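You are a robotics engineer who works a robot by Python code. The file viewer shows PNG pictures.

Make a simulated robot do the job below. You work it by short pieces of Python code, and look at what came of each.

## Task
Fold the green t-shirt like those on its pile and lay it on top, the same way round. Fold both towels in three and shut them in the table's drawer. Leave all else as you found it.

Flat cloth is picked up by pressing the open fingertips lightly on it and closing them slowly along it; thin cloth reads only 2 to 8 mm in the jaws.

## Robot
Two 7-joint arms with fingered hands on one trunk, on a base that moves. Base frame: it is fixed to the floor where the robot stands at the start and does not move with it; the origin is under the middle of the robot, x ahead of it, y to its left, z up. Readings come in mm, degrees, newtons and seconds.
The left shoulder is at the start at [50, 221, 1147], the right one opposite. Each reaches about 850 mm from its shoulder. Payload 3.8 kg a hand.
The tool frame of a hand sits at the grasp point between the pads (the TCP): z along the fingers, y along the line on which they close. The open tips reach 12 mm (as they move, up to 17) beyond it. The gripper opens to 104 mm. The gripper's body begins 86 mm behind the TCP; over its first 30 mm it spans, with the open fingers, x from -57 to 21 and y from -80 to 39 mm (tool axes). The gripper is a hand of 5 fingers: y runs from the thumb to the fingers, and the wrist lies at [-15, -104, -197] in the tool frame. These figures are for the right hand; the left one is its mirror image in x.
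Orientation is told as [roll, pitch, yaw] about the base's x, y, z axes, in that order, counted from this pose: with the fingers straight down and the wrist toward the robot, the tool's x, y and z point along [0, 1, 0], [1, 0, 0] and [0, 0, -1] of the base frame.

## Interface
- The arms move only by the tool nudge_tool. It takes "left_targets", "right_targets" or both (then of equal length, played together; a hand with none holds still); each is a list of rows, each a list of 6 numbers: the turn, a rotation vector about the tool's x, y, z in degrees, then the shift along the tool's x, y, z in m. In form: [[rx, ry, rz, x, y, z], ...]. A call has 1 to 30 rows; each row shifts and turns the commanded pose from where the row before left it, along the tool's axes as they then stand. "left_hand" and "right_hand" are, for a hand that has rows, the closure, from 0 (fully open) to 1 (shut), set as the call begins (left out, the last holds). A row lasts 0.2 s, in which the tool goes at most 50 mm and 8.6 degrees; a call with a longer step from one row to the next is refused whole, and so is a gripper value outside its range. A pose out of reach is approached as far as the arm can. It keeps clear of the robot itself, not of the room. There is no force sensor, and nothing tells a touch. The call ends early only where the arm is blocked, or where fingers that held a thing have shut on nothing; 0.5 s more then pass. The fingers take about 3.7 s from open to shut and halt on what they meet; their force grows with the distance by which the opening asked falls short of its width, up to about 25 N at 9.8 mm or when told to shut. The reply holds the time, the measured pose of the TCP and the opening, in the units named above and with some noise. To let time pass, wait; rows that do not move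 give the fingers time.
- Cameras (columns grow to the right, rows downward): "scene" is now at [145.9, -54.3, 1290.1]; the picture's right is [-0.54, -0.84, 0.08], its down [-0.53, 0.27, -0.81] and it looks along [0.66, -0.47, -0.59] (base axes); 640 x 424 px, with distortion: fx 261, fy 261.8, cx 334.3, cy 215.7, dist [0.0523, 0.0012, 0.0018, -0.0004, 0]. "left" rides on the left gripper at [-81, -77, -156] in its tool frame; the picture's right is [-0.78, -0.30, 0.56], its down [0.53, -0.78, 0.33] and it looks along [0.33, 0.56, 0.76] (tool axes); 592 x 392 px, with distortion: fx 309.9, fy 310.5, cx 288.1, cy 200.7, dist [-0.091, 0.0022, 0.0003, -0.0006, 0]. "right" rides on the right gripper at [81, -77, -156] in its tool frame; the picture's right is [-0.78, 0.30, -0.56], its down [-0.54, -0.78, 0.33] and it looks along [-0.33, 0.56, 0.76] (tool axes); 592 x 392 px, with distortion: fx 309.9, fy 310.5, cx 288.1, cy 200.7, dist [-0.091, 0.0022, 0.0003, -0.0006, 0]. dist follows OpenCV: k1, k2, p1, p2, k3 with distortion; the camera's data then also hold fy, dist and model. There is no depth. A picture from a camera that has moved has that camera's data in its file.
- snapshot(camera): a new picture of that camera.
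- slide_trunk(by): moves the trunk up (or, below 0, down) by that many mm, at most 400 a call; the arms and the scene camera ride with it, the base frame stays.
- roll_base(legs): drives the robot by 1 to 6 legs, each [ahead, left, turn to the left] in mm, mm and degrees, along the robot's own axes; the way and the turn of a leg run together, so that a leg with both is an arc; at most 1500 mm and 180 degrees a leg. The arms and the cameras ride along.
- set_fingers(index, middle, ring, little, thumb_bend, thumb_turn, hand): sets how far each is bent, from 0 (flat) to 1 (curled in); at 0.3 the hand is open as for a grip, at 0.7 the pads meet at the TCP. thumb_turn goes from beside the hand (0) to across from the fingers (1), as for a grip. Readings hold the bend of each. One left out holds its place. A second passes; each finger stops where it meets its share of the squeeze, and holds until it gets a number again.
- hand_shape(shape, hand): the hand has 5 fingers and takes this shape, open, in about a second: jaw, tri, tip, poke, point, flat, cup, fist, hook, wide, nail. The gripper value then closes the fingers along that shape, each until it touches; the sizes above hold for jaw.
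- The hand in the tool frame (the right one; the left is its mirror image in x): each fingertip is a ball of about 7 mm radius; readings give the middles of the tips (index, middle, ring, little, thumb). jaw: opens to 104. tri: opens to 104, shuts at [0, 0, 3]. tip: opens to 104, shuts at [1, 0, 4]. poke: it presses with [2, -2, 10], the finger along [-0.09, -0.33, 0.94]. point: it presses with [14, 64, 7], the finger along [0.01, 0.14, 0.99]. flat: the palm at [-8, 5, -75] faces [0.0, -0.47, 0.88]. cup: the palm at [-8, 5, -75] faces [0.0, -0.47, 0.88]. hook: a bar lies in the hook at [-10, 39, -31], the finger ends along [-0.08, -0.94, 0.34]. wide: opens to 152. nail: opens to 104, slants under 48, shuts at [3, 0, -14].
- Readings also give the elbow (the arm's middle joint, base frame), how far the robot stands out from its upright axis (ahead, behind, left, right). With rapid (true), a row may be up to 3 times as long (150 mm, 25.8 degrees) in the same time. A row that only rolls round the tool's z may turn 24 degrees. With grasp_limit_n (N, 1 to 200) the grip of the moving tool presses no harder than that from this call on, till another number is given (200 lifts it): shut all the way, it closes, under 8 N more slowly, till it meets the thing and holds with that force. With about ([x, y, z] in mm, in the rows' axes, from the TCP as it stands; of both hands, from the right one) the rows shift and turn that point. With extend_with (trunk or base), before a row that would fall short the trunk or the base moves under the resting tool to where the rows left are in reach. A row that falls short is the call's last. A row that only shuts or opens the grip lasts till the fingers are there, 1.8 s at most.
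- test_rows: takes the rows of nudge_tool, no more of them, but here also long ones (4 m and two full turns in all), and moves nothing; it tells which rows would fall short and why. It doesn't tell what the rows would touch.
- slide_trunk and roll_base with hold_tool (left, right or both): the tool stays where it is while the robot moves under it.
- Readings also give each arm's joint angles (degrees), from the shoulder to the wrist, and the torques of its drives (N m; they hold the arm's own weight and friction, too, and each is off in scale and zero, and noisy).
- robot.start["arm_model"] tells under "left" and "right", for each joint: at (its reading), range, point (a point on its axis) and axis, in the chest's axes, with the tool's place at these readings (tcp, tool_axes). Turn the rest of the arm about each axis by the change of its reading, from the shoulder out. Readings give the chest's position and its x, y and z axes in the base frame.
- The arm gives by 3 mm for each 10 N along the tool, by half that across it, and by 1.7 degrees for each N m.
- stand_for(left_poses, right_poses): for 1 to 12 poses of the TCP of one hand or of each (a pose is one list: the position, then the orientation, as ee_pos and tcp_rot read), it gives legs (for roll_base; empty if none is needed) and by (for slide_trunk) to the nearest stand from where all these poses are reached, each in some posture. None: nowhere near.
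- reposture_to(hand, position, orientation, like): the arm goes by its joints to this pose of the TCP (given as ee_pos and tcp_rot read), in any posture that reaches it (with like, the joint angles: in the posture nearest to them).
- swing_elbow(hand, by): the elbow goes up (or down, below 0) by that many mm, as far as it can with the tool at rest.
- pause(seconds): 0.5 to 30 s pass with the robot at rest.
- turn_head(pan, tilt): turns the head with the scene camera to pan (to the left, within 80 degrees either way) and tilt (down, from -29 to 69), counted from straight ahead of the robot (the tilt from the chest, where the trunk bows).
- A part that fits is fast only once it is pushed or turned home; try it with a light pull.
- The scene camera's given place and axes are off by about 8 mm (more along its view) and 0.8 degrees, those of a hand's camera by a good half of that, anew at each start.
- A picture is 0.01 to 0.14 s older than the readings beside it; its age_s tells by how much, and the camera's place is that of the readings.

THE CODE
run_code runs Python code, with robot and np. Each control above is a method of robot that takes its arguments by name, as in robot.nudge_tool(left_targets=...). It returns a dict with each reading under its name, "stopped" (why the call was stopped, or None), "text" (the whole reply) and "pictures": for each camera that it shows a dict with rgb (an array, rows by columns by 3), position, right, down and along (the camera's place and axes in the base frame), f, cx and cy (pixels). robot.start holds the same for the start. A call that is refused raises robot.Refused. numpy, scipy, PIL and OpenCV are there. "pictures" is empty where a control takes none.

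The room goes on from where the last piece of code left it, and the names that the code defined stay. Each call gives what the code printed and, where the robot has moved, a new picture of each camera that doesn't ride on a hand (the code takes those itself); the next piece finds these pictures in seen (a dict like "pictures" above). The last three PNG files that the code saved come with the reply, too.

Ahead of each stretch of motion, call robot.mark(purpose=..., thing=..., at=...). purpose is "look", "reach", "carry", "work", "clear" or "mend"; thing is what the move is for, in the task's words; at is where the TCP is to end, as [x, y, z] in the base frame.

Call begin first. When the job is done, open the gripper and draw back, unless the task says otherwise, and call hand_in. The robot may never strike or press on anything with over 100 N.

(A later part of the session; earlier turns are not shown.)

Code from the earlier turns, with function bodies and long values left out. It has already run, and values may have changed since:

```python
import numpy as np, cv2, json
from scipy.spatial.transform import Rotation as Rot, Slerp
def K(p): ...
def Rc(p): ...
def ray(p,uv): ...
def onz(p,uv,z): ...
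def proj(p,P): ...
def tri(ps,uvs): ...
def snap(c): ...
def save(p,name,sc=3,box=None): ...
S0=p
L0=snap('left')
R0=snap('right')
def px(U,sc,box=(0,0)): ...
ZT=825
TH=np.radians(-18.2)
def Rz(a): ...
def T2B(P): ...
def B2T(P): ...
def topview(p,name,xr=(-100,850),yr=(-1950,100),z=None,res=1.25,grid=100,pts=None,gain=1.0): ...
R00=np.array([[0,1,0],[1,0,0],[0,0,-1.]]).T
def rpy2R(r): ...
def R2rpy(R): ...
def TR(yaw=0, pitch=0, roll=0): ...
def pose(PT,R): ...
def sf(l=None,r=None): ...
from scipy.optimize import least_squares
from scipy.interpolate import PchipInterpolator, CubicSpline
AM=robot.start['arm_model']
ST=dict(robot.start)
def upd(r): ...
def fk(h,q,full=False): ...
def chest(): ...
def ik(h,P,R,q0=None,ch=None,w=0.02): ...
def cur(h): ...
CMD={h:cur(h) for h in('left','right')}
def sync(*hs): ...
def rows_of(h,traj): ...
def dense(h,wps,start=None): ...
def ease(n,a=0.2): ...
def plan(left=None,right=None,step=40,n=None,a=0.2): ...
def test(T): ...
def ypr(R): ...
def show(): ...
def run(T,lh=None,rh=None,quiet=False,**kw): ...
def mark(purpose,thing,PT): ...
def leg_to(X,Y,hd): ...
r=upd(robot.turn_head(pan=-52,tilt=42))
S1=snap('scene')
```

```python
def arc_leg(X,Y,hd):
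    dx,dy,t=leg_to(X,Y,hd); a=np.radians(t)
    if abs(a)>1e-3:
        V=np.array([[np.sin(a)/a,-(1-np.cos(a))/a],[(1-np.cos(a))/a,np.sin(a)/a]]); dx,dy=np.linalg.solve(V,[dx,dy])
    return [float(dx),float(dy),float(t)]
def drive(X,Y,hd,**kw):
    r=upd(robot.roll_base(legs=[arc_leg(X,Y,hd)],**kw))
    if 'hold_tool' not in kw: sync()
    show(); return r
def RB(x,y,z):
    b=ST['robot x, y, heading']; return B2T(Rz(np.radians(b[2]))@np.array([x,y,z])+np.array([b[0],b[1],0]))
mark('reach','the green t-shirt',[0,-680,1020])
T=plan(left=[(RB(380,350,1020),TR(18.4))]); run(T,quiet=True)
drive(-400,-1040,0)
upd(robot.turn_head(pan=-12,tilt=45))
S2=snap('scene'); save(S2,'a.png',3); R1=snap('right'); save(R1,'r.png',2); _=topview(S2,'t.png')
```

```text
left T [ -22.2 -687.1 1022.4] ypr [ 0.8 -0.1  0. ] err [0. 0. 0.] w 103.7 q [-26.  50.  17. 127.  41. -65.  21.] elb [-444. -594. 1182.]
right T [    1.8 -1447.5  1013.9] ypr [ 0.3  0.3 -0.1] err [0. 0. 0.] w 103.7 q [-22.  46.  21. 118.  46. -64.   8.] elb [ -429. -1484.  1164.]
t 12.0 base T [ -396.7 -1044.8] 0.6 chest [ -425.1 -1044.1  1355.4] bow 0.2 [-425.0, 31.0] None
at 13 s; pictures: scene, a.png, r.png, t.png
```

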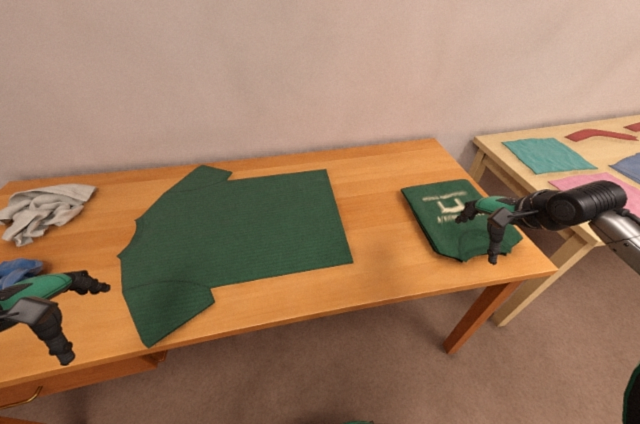

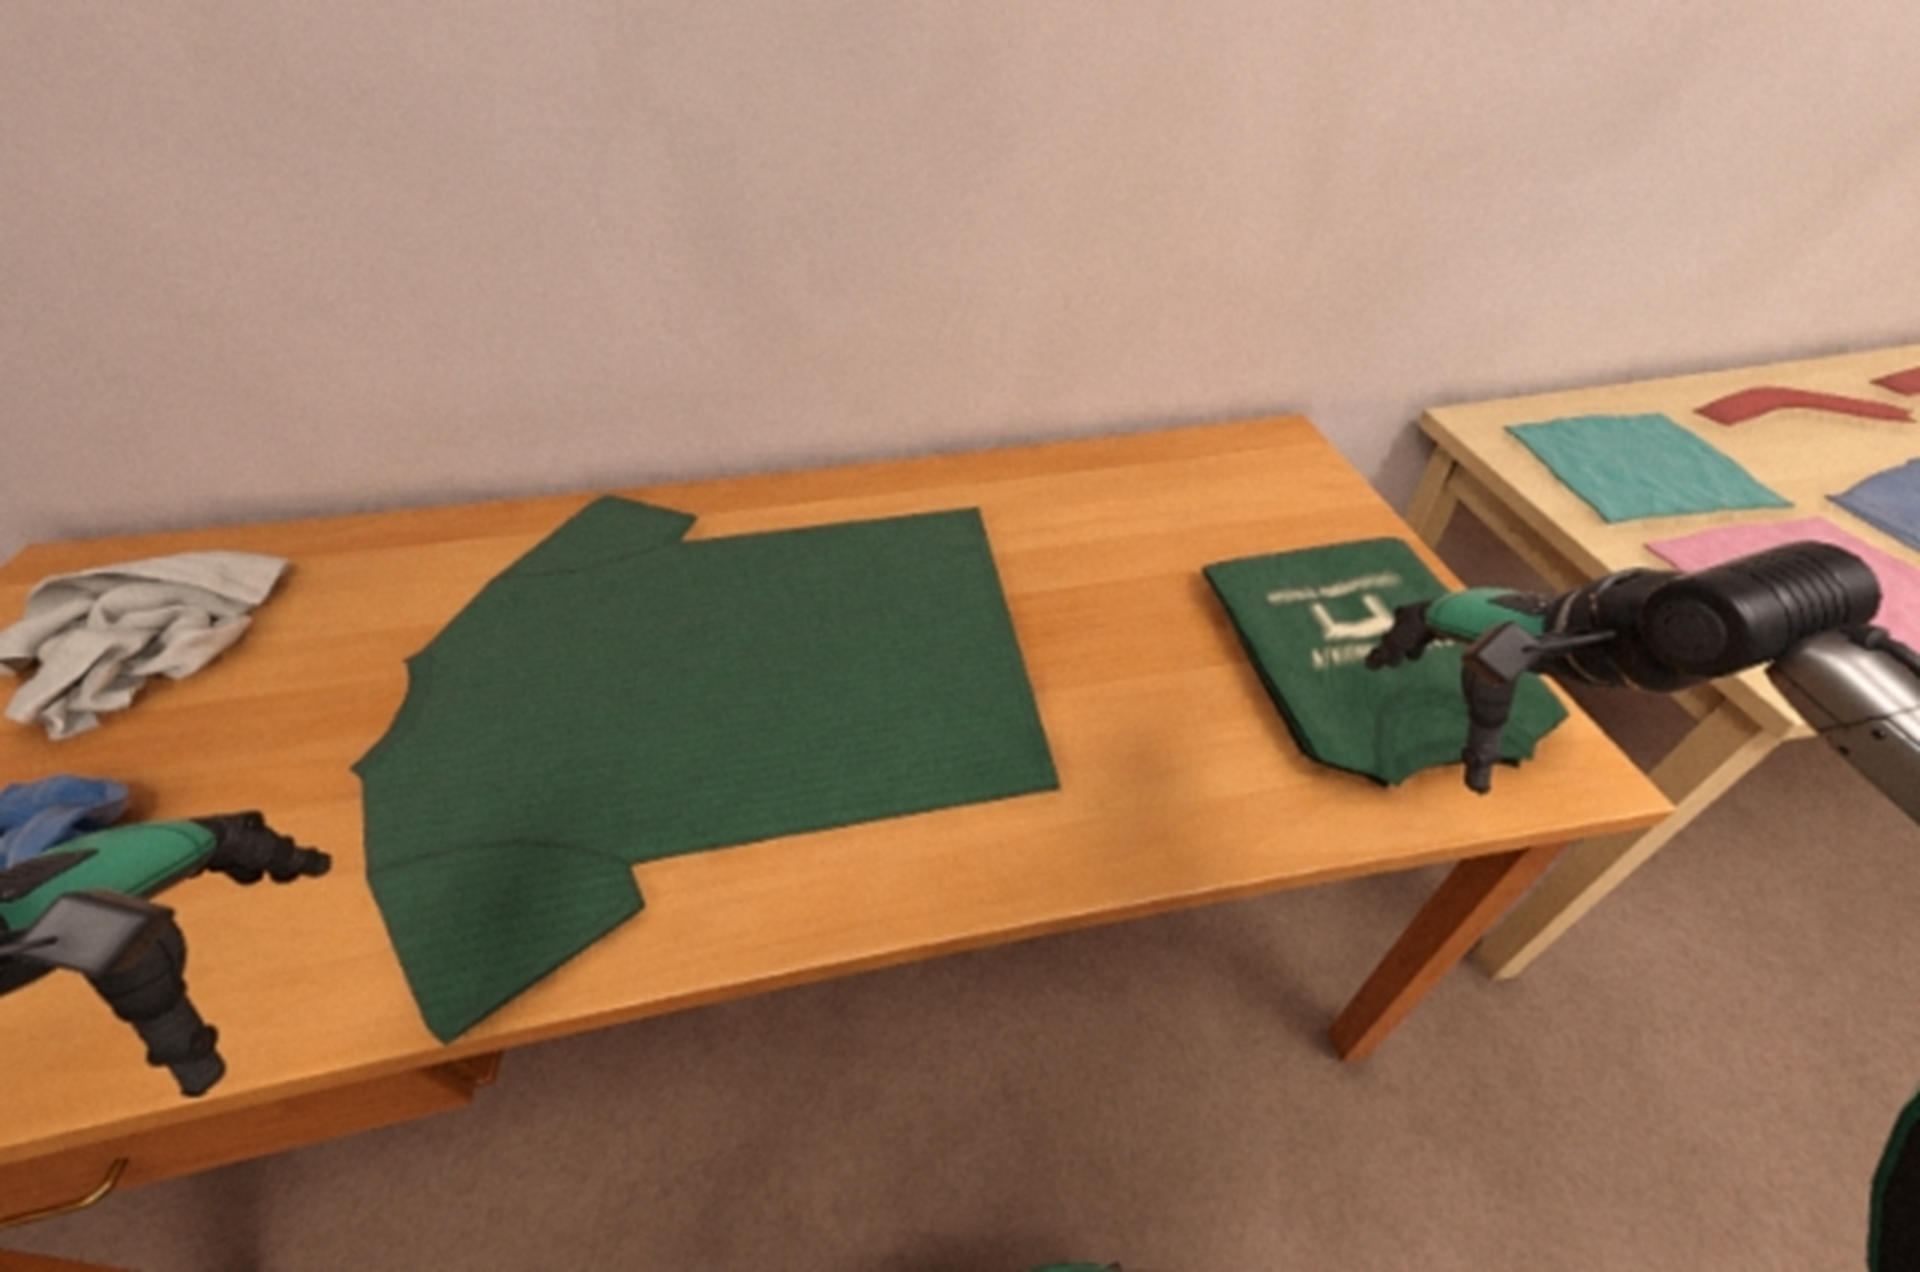

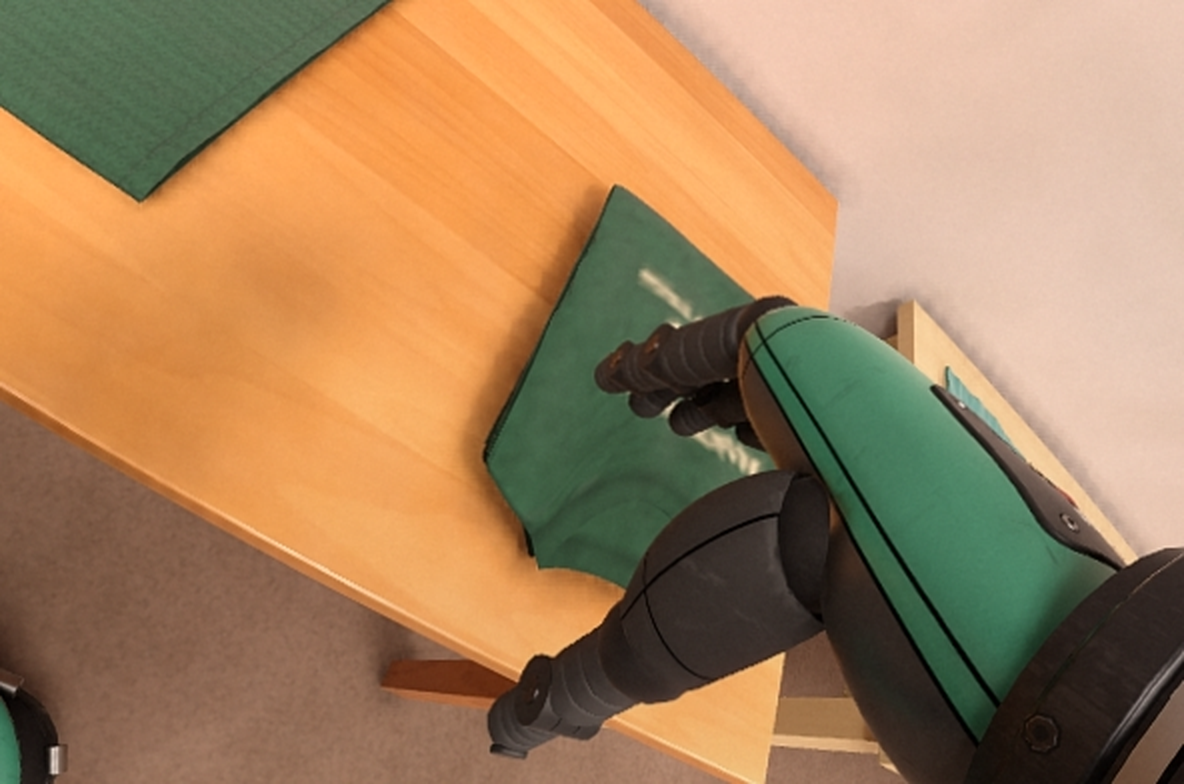

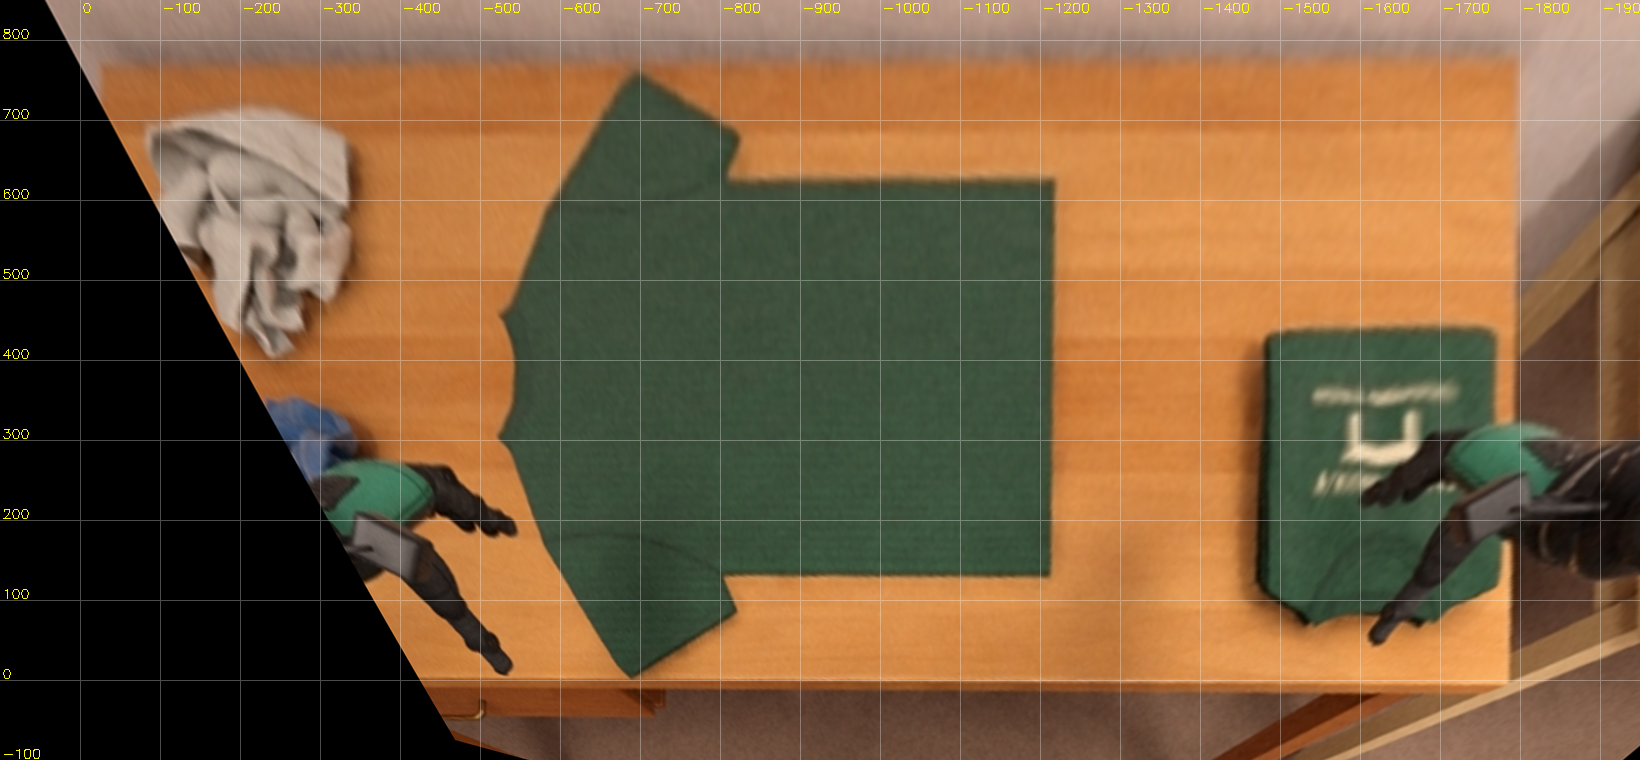

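```python
L1=snap('left'); save(L1,'l.png',2)
def avg(c,n=6):
    ps=[snap(c) for _ in range(n)]; p=dict(ps[0]); p['rgb']=np.mean([q['rgb'].astype(float) for q in ps],0).round().astype(np.uint8)
    for k in('position','right','down','along'): p[k]=np.mean([q[k] for q in ps],0)
    return p
S2=avg('scene');R1=avg('right');L1=avg('left')
def savg(p,name,sc,box,g=1.6):
    q=dict(p); q['rgb']=(255*(p['rgb']/255.)**(1/g)).astype(np.uint8); save(q,name,sc,box)
savg(S2,'a.png',8,(380,160,560,290)); savg(R1,'r.png',5,(200,70,420,330))
print(ST['t'],robot.snapshot(camera='scene').get('t'))
```

```text
13.4 None
at 13 s; pictures: l.png, a.png, r.png
```

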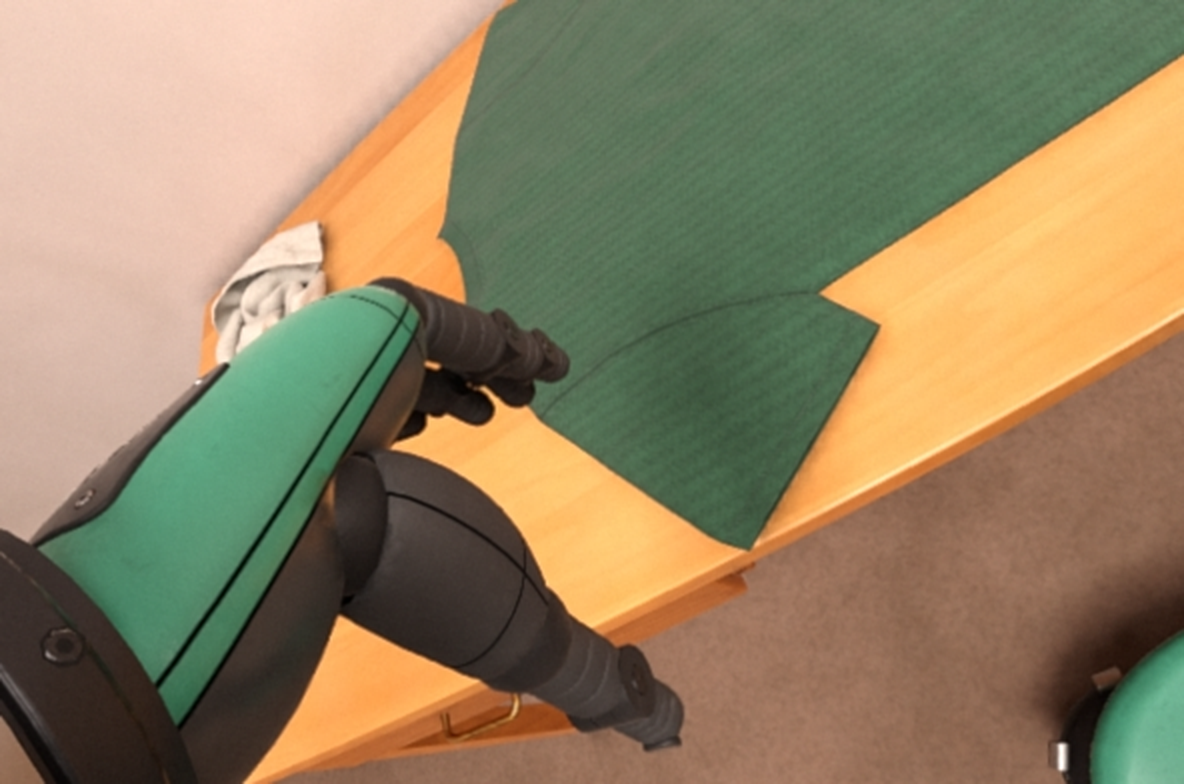

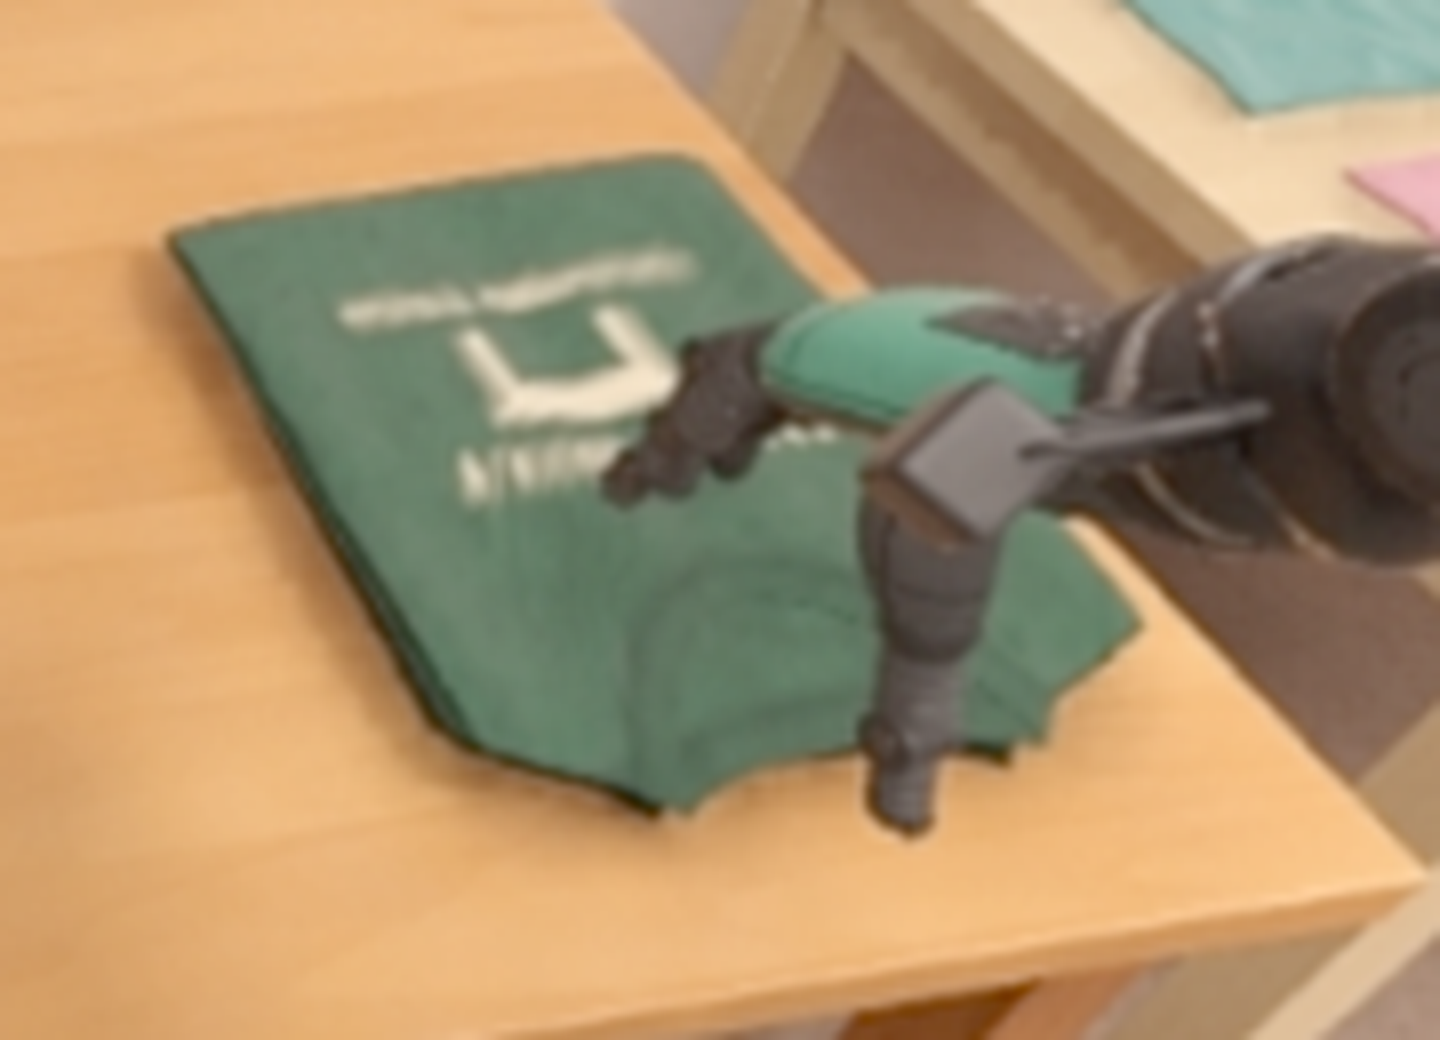

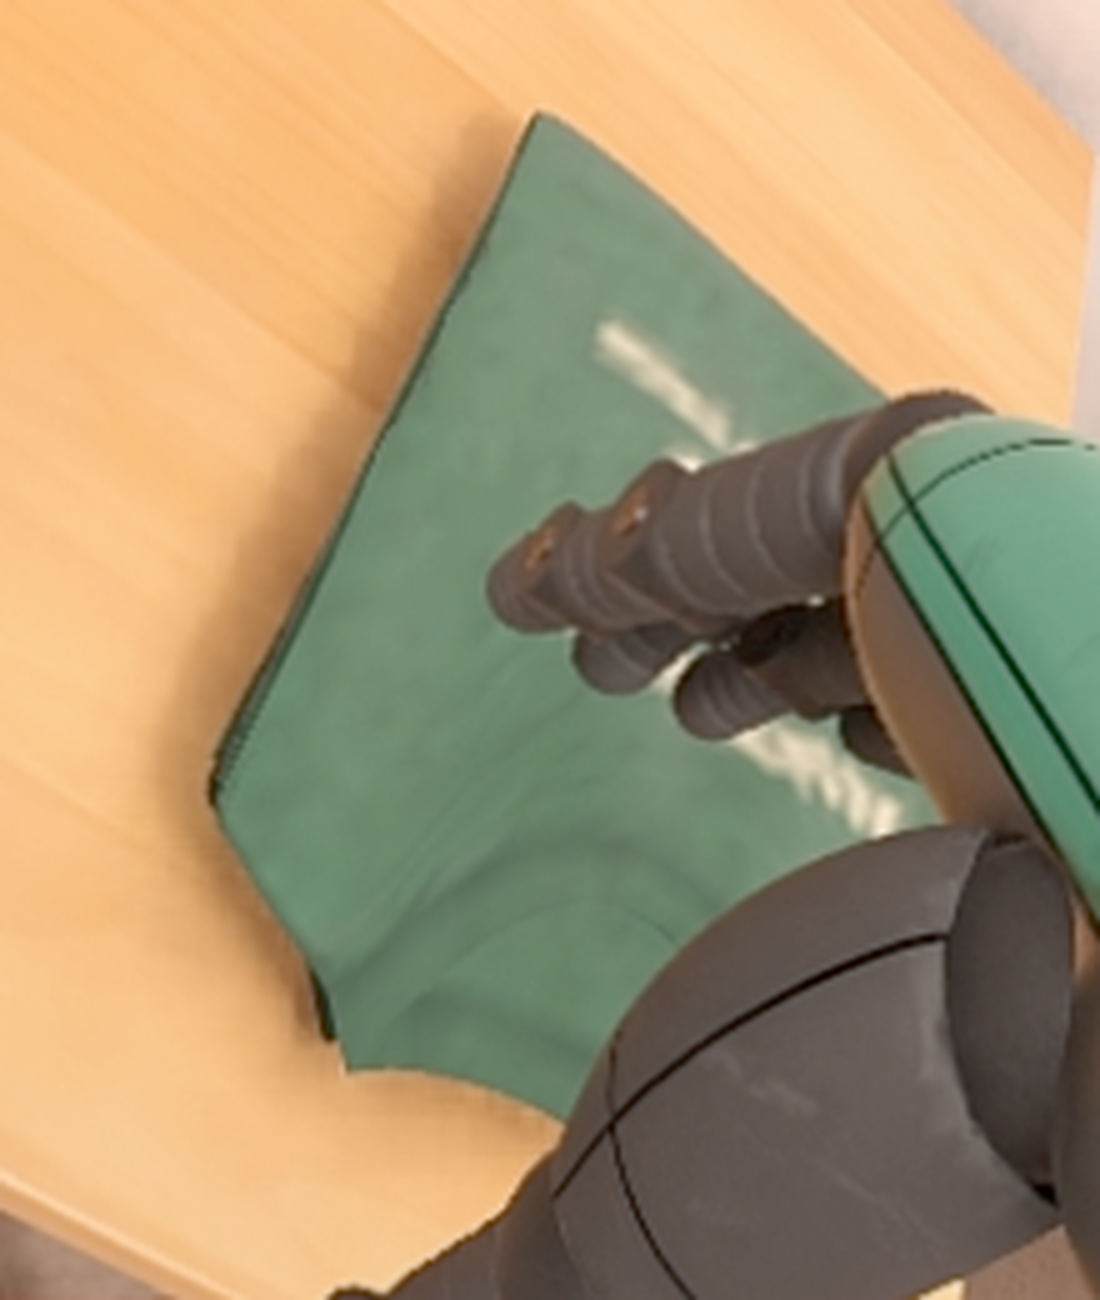

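```python
OBS=[] # (pic, cam, stand, name, uv)
def add(p,cam,stand,sc,d):
    for k,v in d.items(): OBS.append((p,cam,stand,k,px(v,sc)))
add(S0,'scene',0,3,dict(FL=(495,738),BL=(620,405),BR=(1550,387),ntip=(1245,657),ncuf=(1315,601),narm=(1283,585),nhem=(1570,560),fhem=(1353,419),ncol=(1013,529),fcol=(989,476),fcuf=(1130,412),lt0=(475,855),rt0=(1230,900),pBL=(1572,452)))
add(S1,'scene',0,3,dict(FL=(327,933),BL=(314,525),BR=(1197,297),nhem=(1214,479),fhem=(1043,374),ncol=(770,569),fcol=(735,518),fcuf=(853,411),farm=(855,428),lt1=(165,897),rt1=(988,708),pBL=(1213,371)))
add(S2,'scene',1,3,dict(BL=(27,546),BR=(1302,415),FR=(1676,809),ntip=(446,1045),ncuf=(645,907),narm=(633,866),nhem=(1060,789),fhem=(978,507),ncol=(351,768),fcol=(404,660),ftip=(608,495),fcuf=(697,516),farm=(683,541),lt2=(200,1075),rt2=(1478,779),li2=(318,860),ri2=(1377,660),pBL=(1204,568),pNL=(1398,786),pSL=(1316,760)))
add(L0,'left',0,2,dict(FL=(596,289)))
add(R0,'right',0,2,dict(ncol=(890,124),fcol=(917,90)))
add(L1,'left',1,2,dict(ntip=(750,550),ncuf=(880,324),narm=(820,293),fcol=(438,237),lt2=(661,722),li2=(549,361)))
add(R1,'right',1,2,dict(nhem=(141,201),BR=(838,203),rt2=(510,728),ri2=(616,374),pBL=(616,185),pNL=(538,569),pSL=(487,462)))
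def tip(PT,R,t): return T2B(PT)+R@np.array(t,float)
s=robot.start
FIX={'lt0':np.array(s['left_ee_pos'])+rpy2R(s['left_tcp_rot'])@[0,-59.5,2],'rt0':np.array(s['right_ee_pos'])+rpy2R(s['right_tcp_rot'])@[0,-59.5,2],
 'lt1':tip([-146,-37.6,1102],TR(18.6,.5),[0,-59.5,2]),'rt1':tip([-205.2,-498.5,1011.6],TR(18,.3),[0,-59.5,2]),
 'lt2':tip(*cur('left'),[0,-59.5,2]),'rt2':tip(*cur('right'),[0,-59.5,2]),'li2':tip(*cur('left'),[-6.3,58,3]),'ri2':tip(*cur('right'),[6.3,58,3])}
ONT={'FL':0,'BL':0,'BR':0,'FR':0,'ntip':3,'ncuf':3,'narm':3,'nhem':3,'fhem':3,'ncol':3,'fcol':3,'ftip':3,'fcuf':3,'farm':3}
def corr(p,c):
    q=dict(p); R=Rc(p); q['position']=np.array(p['position'])+R.T@c[:3]
    R2=Rot.from_rotvec(np.radians(c[3:6])).as_matrix()@R; q['right'],q['down'],q['along']=R2; return q
def BA(verbose=True):
    names=sorted({o[3] for o in OBS}); stands=sorted({o[2] for o in OBS})
    X0=[]
    for n in names:
        o=[o for o in OBS if o[3]==n][-1]; X0.append(FIX[n] if n in FIX else onz(o[0],o[4],ZT+5)[0])
    ci={'scene':0,'left':1,'right':2}
    def unp(x): return x[:18].reshape(3,6),x[18],x[19:19+3*len(stands)].reshape(-1,3),x[19+3*len(stands):].reshape(-1,3)
    def f(x):
        C,zt,B,X=unp(x); e=[]
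        for p,cam,st,n,uv in OBS:
            P=X[names.index(n)]
            if n not in FIX:
                b=B[stands.index(st)]; o=np.array(p['position']); P=Rz(np.radians(b[2]))@(P-o)+o+[b[0],b[1],0]
            e+=list((proj(corr(p,C[ci[cam]]),P)[0]-uv)/(0.7 if n not in FIX else (1.5 if cam=='scene' else 3)))
        e+=list(C[0]/[5,5,8,.5,.5,.5])+list(C[1]/[3,3,4,.35,.35,.35])+list(C[2]/[3,3,4,.35,.35,.35])
        for st,b in zip(stands,B): e+=list(b/([.5,.5,.03] if st==1 else [4,4,.3]))
        for n,P in zip(names,X):
            if n in FIX: e+=list((P-FIX[n])/2.)
            if n in ONT: e.append((P[2]-zt-ONT[n])/1.5)
        return np.array(e)
    x0=np.r_[np.zeros(18),ZT,np.zeros(3*len(stands)),np.ravel(X0)]
    s=least_squares(f,x0,loss='soft_l1'); C,zt,B,X=unp(s.x)
    cov=np.linalg.inv(s.jac.T@s.jac)
    if verbose:
        print(np.array2string(C,precision=2),'\nzt',zt,'+-',np.sqrt(cov[18,18]),np.array2string(B,precision=2),'rms',np.sqrt(np.mean(s.fun**2)))
        for n,P in zip(names,X): print(n,B2T(P), (P-FIX[n]) if n in FIX else '')
    return dict(zip(ci,C)),zt,dict(zip(names,B2T(X)))
CAL,zt,PTS=BA()
```

```text
[[-0.41  8.78  7.93  0.42  0.15 -0.44]
 [-0.18  0.6  -0.65  0.09 -0.14 -0.29]
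 [-0.57 -1.35  0.49 -0.1   0.73 -0.01]] 
zt 800.8963257355435 +- 2.5575259649318633 [[ 0.43 -1.67  0.04]
 [-0.01  0.02  0.  ]] rms 0.4765737871876547
BL [791.1   0.9 800.1] 
BR [  766.1 -1793.2   800.2] 
FL [ 14.6  12.3 801. ] 
FR [   -9.6 -1784.3   800.9] 
farm [ 632.2 -803.9  803.6] 
fcol [ 463.6 -514.4  804.5] 
fcuf [ 686.1 -822.6  804.8] 
fhem [  621.5 -1218.9   804.8] 
ftip [ 765.5 -692.1  803.9] 
li2 [  37.3 -694.9 1019.7] [ 0.5 -1.   0. ]
lt0 [-202.5  -56.4  901.9] [0.3 0.  0.3]
lt1 [-201.7  -56.7 1100.1] [ 0.6 -0.4  0.6]
lt2 [ -83.1 -690.1 1020.8] [-2.1  0.1 -0.1]
narm [ 132.3 -796.4  803.6] 
ncol [ 310.7 -510.2  803.7] 
ncuf [  89.2 -813.8  804.3] 
nhem [  130.8 -1211.4   803.2] 
ntip [   4.9 -677.4  804.1] 
pBL [  399.8 -1467.4   827.7] 
pNL [   53.1 -1529.1   821.3] 
pSL [  102.4 -1471.5   813.5] 
ri2 [   60.  -1442.8  1010.6] [-0.3 -0.3  0.1]
rt0 [-262.1 -517.1  810.8] [-0.3  0.  -0.1]
rt1 [-261.  -516.8 1009.8] [ 0.7 -0.2  0.6]
rt2 [  -58.3 -1449.1  1010.8] [-0.8  0.6 -0.1]
at 13 s; pictures: none, as the robot has not moved
```

```python
FLb=T2B(PTS['FL']);FRb=T2B(PTS['FR']);d=FRb-FLb
TH=np.arctan2(d[1],d[0])+np.pi/2; TO=np.array([FLb[0],FLb[1],0]); print(np.degrees(TH),TO)
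CAL,zt,PTS=BA(); ZT=801; sync()
def cs(c,n=3): return corr(avg(c,n),CAL[c])
S2c=corr(S2,CAL['scene'])
_=topview(S2c,'a.png',z=804,xr=(-50,820),yr=(-400,-1350)[::-1],res=0.8,grid=50)
_=topview(S2c,'t.png',z=824,xr=(0,480),yr=(-1850,-1400),res=0.5,grid=50,gain=1.5)
_=topview(corr(R1,CAL['right']),'r.png',z=824,xr=(0,480),yr=(-1850,-1400),res=0.5,grid=50,gain=1.3)
show()
```

```text
-18.972799464596562 [762.7  10.1   0. ]
[[-0.41  8.78  7.93  0.42  0.15 -0.44]
 [-0.18  0.6  -0.65  0.09 -0.14 -0.29]
 [-0.57 -1.35  0.49 -0.1   0.73 -0.01]] 
zt 800.8963257355435 +- 2.5575259649318633 [[ 0.43 -1.67  0.04]
 [-0.01  0.02  0.  ]] rms 0.4765737871876547
BL [776.5  -0.9 800.1] 
BR [  775.8 -1795.2   800.2] 
FL [  0.   0. 801.] 
FR [   -0.  -1796.8   800.9] 
farm [ 628.5 -807.8  803.6] 
fcol [ 456.  -520.6  804.5] 
fcuf [ 682.7 -825.8  804.8] 
fhem [  623.4 -1222.9   804.8] 
ftip [ 760.3 -694.2  803.9] 
li2 [  32.2 -706.8 1019.7] [ 0.5 -1.   0. ]
lt0 [-216.2  -71.6  901.9] [0.3 0.  0.3]
lt1 [-215.4  -71.9 1100.1] [ 0.6 -0.4  0.6]
lt2 [ -88.3 -703.6 1020.8] [-2.1  0.1 -0.1]
narm [ 128.6 -807.1  803.6] 
ncol [ 303.1 -518.4  803.7] 
ncuf [  85.7 -825.   804.3] 
nhem [  132.6 -1222.    803.2] 
ntip [  -0.4 -689.7  804.1] 
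pBL [  405.1 -1474.3   827.7] 
pNL [   59.3 -1540.7   821.3] 
pSL [  107.8 -1482.5   813.5] 
ri2 [   65.  -1454.3  1010.6] [-0.3 -0.3  0.1]
rt0 [-269.6 -533.1  810.8] [-0.3  0.  -0.1]
rt1 [-268.5 -532.7 1009.8] [ 0.7 -0.2  0.6]
rt2 [  -53.2 -1462.2  1010.8] [-0.8  0.6 -0.1]
left T [ -26.7 -701.4 1022.8] ypr [ 1.6 -0.1 -0. ] err [0. 0. 0.] w 103.7 q [-26.  50.  17. 127.  41. -65.  21.] elb [-450. -613. 1182.]
right T [    7.3 -1461.4  1013.2] ypr [1.1 0.3 0. ] err [0. 0. 0.] w 103.7 q [-22.  46.  21. 118.  46. -64.   8.] elb [ -423. -1502.  1164.]
t 13.4 base T [ -397.  -1062.7] 1.4 chest [ -425.1 -1064.2  1355.4] bow 0.2 [-425.0, 31.0] None
at 13 s; pictures: a.png, t.png, r.png
```

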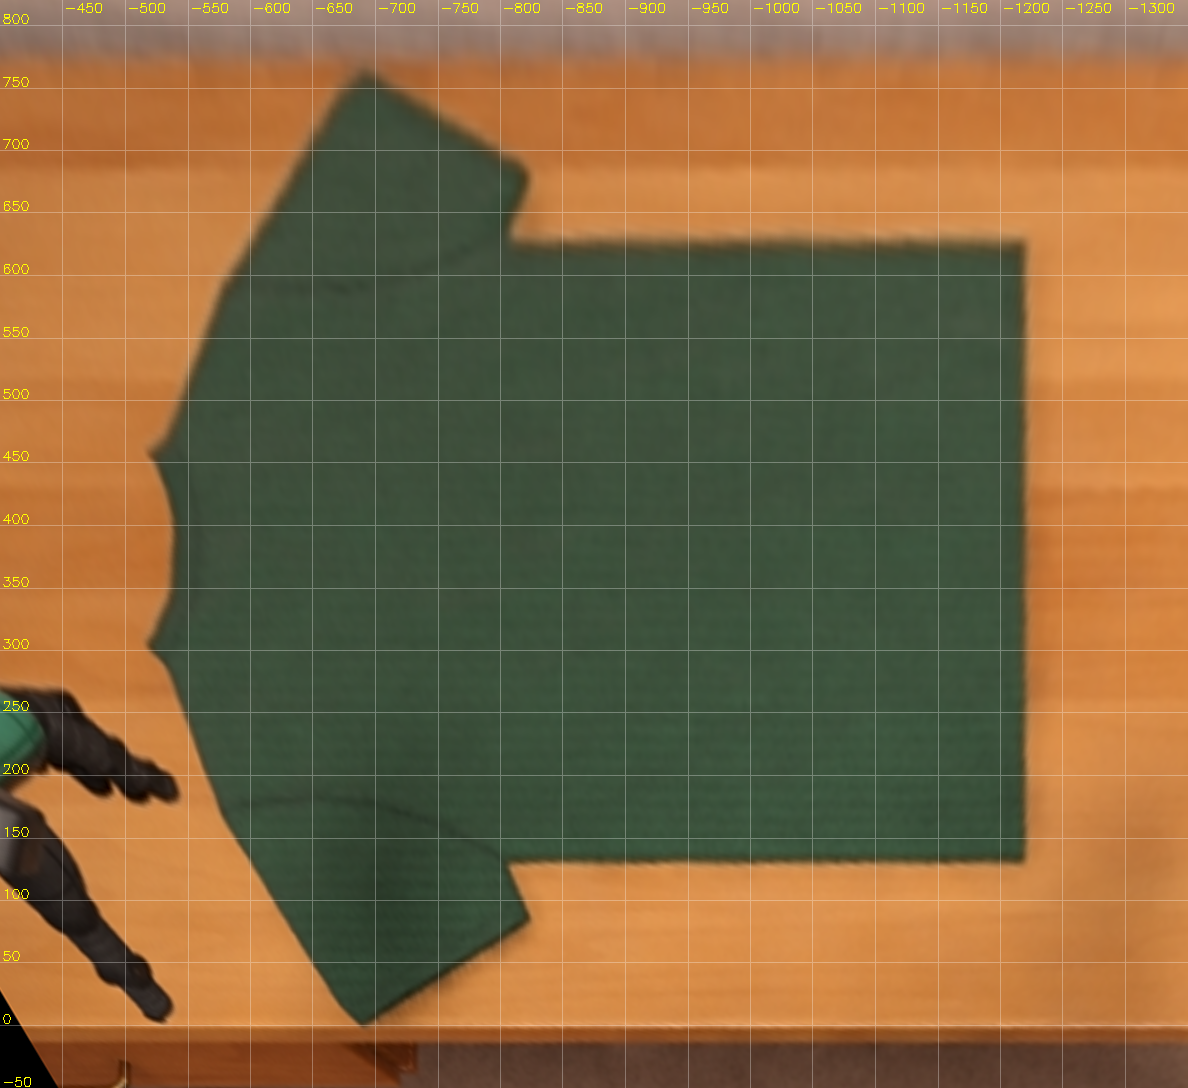

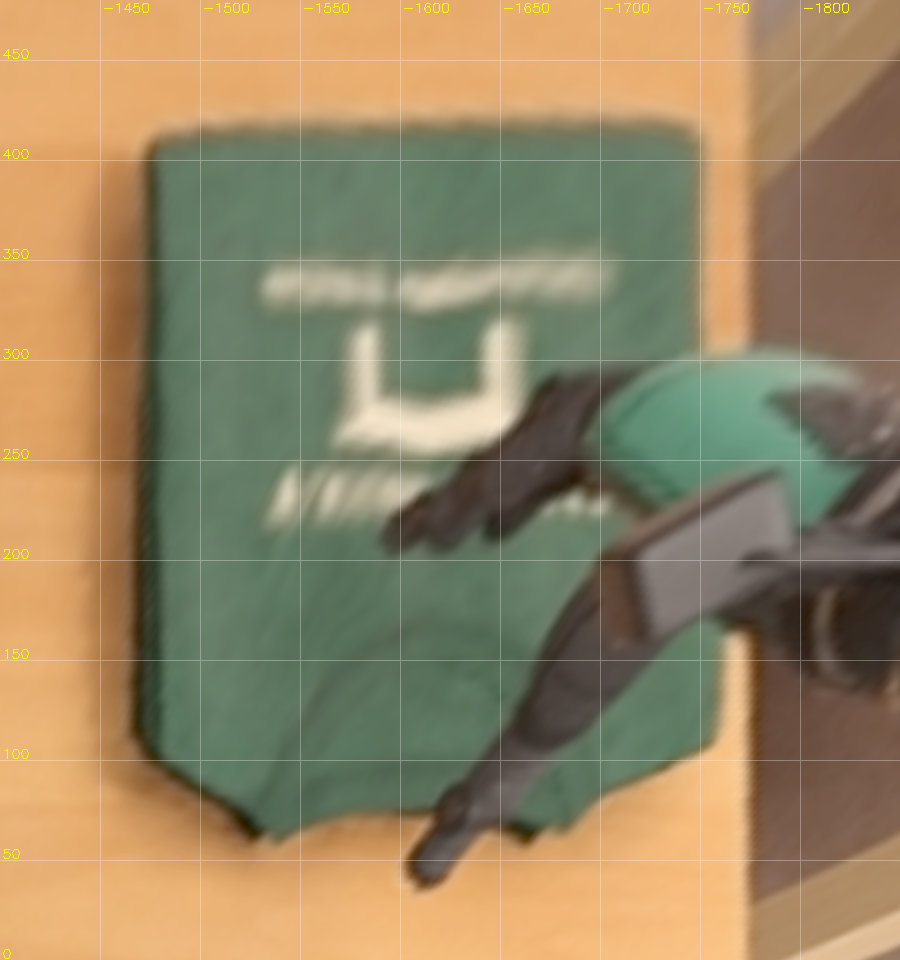

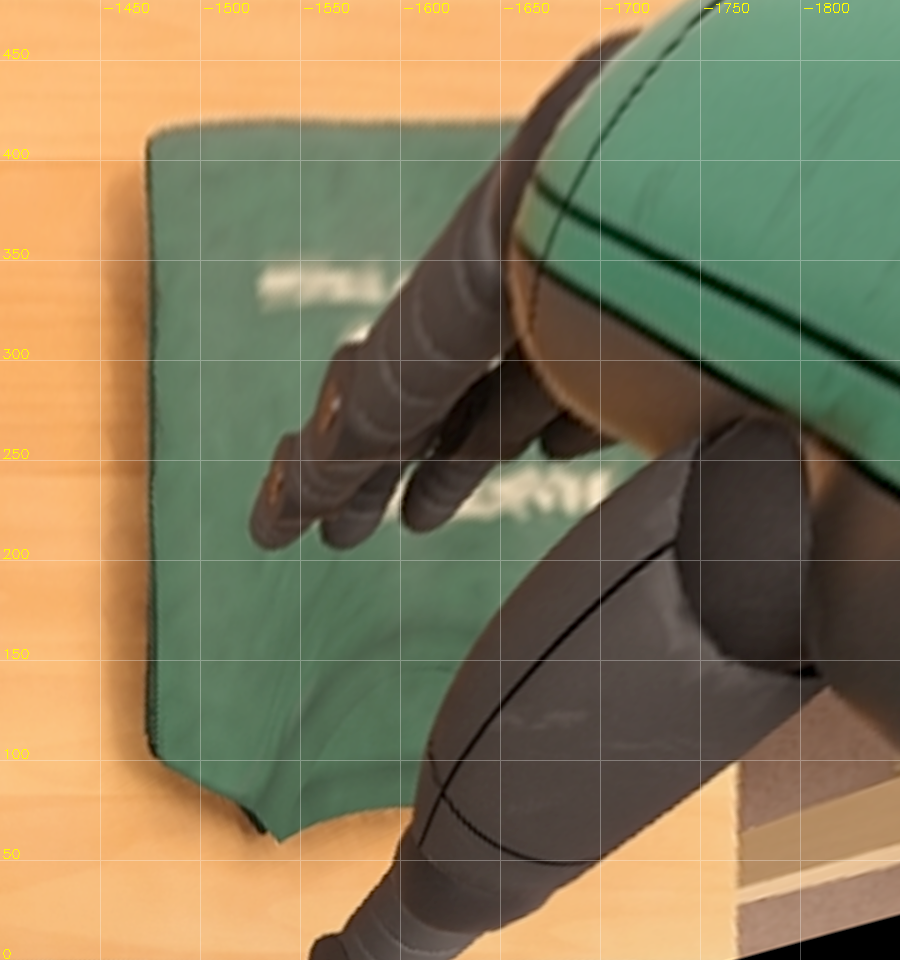

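```python
def sfT(l=None,r=None):
    o=sf(l,r)
    if o['legs'] is None: return None
    b=np.array(ST['robot x, y, heading'],float)
    for a,l_,t in o['legs']:
        b[:2]+=(Rz(np.radians(b[2]))@[a,l_,0])[:2]; b[2]+=t
    return B2T([b[0],b[1],0])[:2].round(0),round(b[2]-np.degrees(TH),1),ST['chest position'][2]+o['by']
for X in (400,500,550,600,650,700,750,850):
    print(X,sfT([pose([X,-700,815],TR())],[pose([X-130,-1200,815],TR())]), sfT([pose([X,-700,815],TR())],[pose([X,-1200,815],TR())]))
```

```text
400 (array([ -247., -1059.]), np.float64(1.4), 1055.4) (array([ -247., -1059.]), np.float64(1.4), 1055.4)
500 (array([-174., -982.]), np.float64(1.4), 1055.4) (array([-174., -982.]), np.float64(1.4), 1055.4)
550 (array([  -97., -1055.]), np.float64(1.4), 1055.4) (array([  -97., -1055.]), np.float64(1.4), 1055.4)
600 (array([  -97., -1055.]), np.float64(-13.6), 1055.4) (array([ -99., -981.]), np.float64(1.4), 1055.4)
650 (array([-101., -906.]), np.float64(-13.6), 1055.4) (array([ -99., -981.]), np.float64(1.4), 1055.4)
700 (array([ -99., -981.]), np.float64(-13.6), 1055.4) None
750 None None
850 None None
at 13 s; pictures: scene
```

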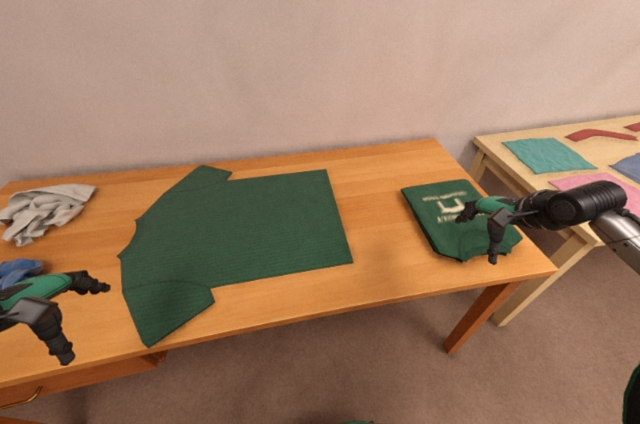

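```python
CHT=[(1152.2,11.5,8.1),(1355.4,-28.2,0.2)]
def chest_at(X,Y,hd,z):
    a=np.array(sorted(CHT)); 
    def ex(c):
        if z<a[0,0]: return a[0,c]+(z-a[0,0])*(a[1,c]-a[0,c])/(a[1,0]-a[0,0])
        return np.interp(z,a[:,0],a[:,c])
    Rb=Rz(TH+np.radians(hd)); return T2B([X,Y,z])+Rb@[ex(1),0,0], Rb@Rot.from_euler('y',ex(2),degrees=True).as_matrix()
def chk(h,poses,stand,q0=None):
    ch=chest_at(*stand); q=q0 if q0 is not None else [-22,46,21,118,46,-64,8]
    for P,R in poses:
        q,ep,er=ik(h,T2B(P),R,q,ch); pts=fk(h,q,True)[2]
        print(h,np.array(P,float),ypr(R).round(0),'q',q.round(0),'e %.1f %.1f'%(ep,er),'elb',B2T(ch[0]+ch[1]@pts[3]).round(0))
for z in(1225,1180):
    st=(-397,-1063,1.4,z)
    chk('left',[([36,-695,815],TR()),([-164,-695,825],TR()),([39,-695,1010],TR()),([250,-695,820],TR())],st)
    chk('right',[([160,-1195,815],TR()),([-40,-1195,825],TR()),([39,-1195,900],TR()),([125,-1195,820],TR())],st)
```

```text
left [  36. -695.  815.] [ 0. -0.  0.] q [ -9.  40.   6. 112.  35. -60.   9.] e 0.0 0.0 elb [-396. -652.  999.]
left [-164. -695.  825.] [ 0. -0.  0.] q [-55.  20.  33. 139.  43. -49.  -8.] e 0.0 0.0 elb [-591. -731. 1069.]
left [  39. -695. 1010.] [ 0. -0.  0.] q [-36.  83.  41. 125.  66. -61.  33.] e 0.0 0.0 elb [-367. -549. 1194.]
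left [ 250. -695.  820.] [ 0. -0.  0.] q [-63. 144.  16.  78.  57.  -5.  84.] e 55.0 3.2 elb [-135. -670. 1284.]
right [  160. -1195.   815.] [ 0. -0.  0.] q [ 21.  10. -19.  94.   1. -71.  22.] e 0.0 0.0 elb [ -248. -1321.   951.]
right [  -40. -1195.   825.] [ 0. -0.  0.] q [-15.  18. -20. 134.  -9. -76.  29.] e 0.0 0.0 elb [ -425. -1366.   949.]
right [   39. -1195.   900.] [ 0. -0.  0.] q [  6.  13. -18. 129.  -1. -91.  23.] e 0.0 0.0 elb [ -321. -1340.   936.]
right [  125. -1195.   820.] [ 0. -0.  0.] q [ 15.  11. -18. 103.  -0. -74.  22.] e 0.0 0.0 elb [ -278. -1326.   941.]
left [  36. -695.  815.] [ 0. -0.  0.] q [ -9.  44.  10. 119.  38. -65.  13.] e 0.0 0.0 elb [-392. -633.  971.]
left [-164. -695.  825.] [ 0. -0.  0.] q [-57.  24.  42. 141.  56. -52.  -9.] e 16.6 3.2 elb [-585. -711. 1044.]
left [  39. -695. 1010.] [ 0. -0.  0.] q [-40.  83.  55. 126.  72. -67.  31.] e 0.0 0.0 elb [-362. -548. 1153.]
left [ 250. -695.  820.] [ 0. -0.  0.] q [-63. 144.  21.  72. 108. -10.  30.] e 13.5 1.2 elb [-124. -672. 1232.]
right [  160. -1195.   815.] [ 0. -0.  0.] q [ 24.  12. -19. 101.   3. -79.  23.] e 0.0 0.0 elb [ -233. -1331.   909.]
right [  -40. -1195.   825.] [ 0. -0.  0.] q [-10.  22. -22. 141.  -6. -85.  32.] e 1.2 0.1 elb [ -397. -1383.   904.]
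right [   39. -1195.   900.] [ 0. -0.  0.] q [  13.   15.  -19.  134.    2. -100.   25.] e 0.0 0.0 elb [ -286. -1350.   896.]
right [  125. -1195.   820.] [ 0. -0.  0.] q [ 19.  14. -19. 110.   3. -82.  24.] e 0.0 0.0 elb [ -259. -1339.   901.]
at 13 s; pictures: none, as the robot has not moved
```

```python
mark('reach','the green t-shirt',[38,-697,815])
T=plan(left=[([38,-697,990],TR())],right=[([162,-1196,990],TR())],step=35); run(T,lh=0.65,rh=0.65)
upd(robot.slide_trunk(by=-115)); sync(); show()
print(ST['left_fingertips'],ST['right_fingertips'],ST['left_bend'])
L2=avg('left',3);R2=avg('right',3);S3=avg('scene',3)
save(L2,'l.png',2);save(R2,'r.png',2)
```

```text
left T [  37.8 -696.9  990. ] ypr [-0.  -0.2  0.1] err [-0.2  0.1  0. ] w 36.5 q [ -7.  51.  -0. 112.  40. -61.  18.] elb [-388. -617. 1168.]
right T [  162.5 -1195.4   990.8] ypr [-0.1  0.1  0. ] err [0.5 0.6 0.8] w 35.0 q [ 27.  18. -28.  92.  10. -75.  30.] elb [ -228. -1358.  1116.]
t 15.8 base T [ -397.  -1062.7] 1.4 chest [ -425.2 -1064.2  1355.4] bow 0.2 [-425.0, 31.0] None
left T [  38.1 -696.4  876.8] ypr [ 0.1 -0.1  0.1] err [0. 0. 0.] w 36.5 q [ -8.  51.   4. 115.  40. -62.  18.] elb [-388. -615. 1051.]
right T [  162.4 -1196.2   876.6] ypr [-0.   0.   0.1] err [0. 0. 0.] w 35.0 q [ 25.  12. -21.  96.   5. -78.  23.] elb [ -233. -1333.   979.]
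t 17.7 base T [ -397.  -1062.7] 1.4 chest [ -409.3 -1063.9  1238.6] bow 3.3 [-310.0, 146.0] None
[[-6.1, 24.9, 3.8], [11.1, 25.0, 4.2], [26.8, 26.2, -0.1], [43.0, 27.4, -12.4], [0.5, -25.7, 3.2]] [[6.1, 25.4, 3.7], [-11.0, 25.6, 4.1], [-26.7, 25.6, 0.6], [-43.6, 27.9, -12.0], [-0.3, -26.1, 2.5]] [0.56, 0.56, 0.56, 0.56, 0.56, 1.0]
at 18 s; pictures: scene, l.png, r.png
```

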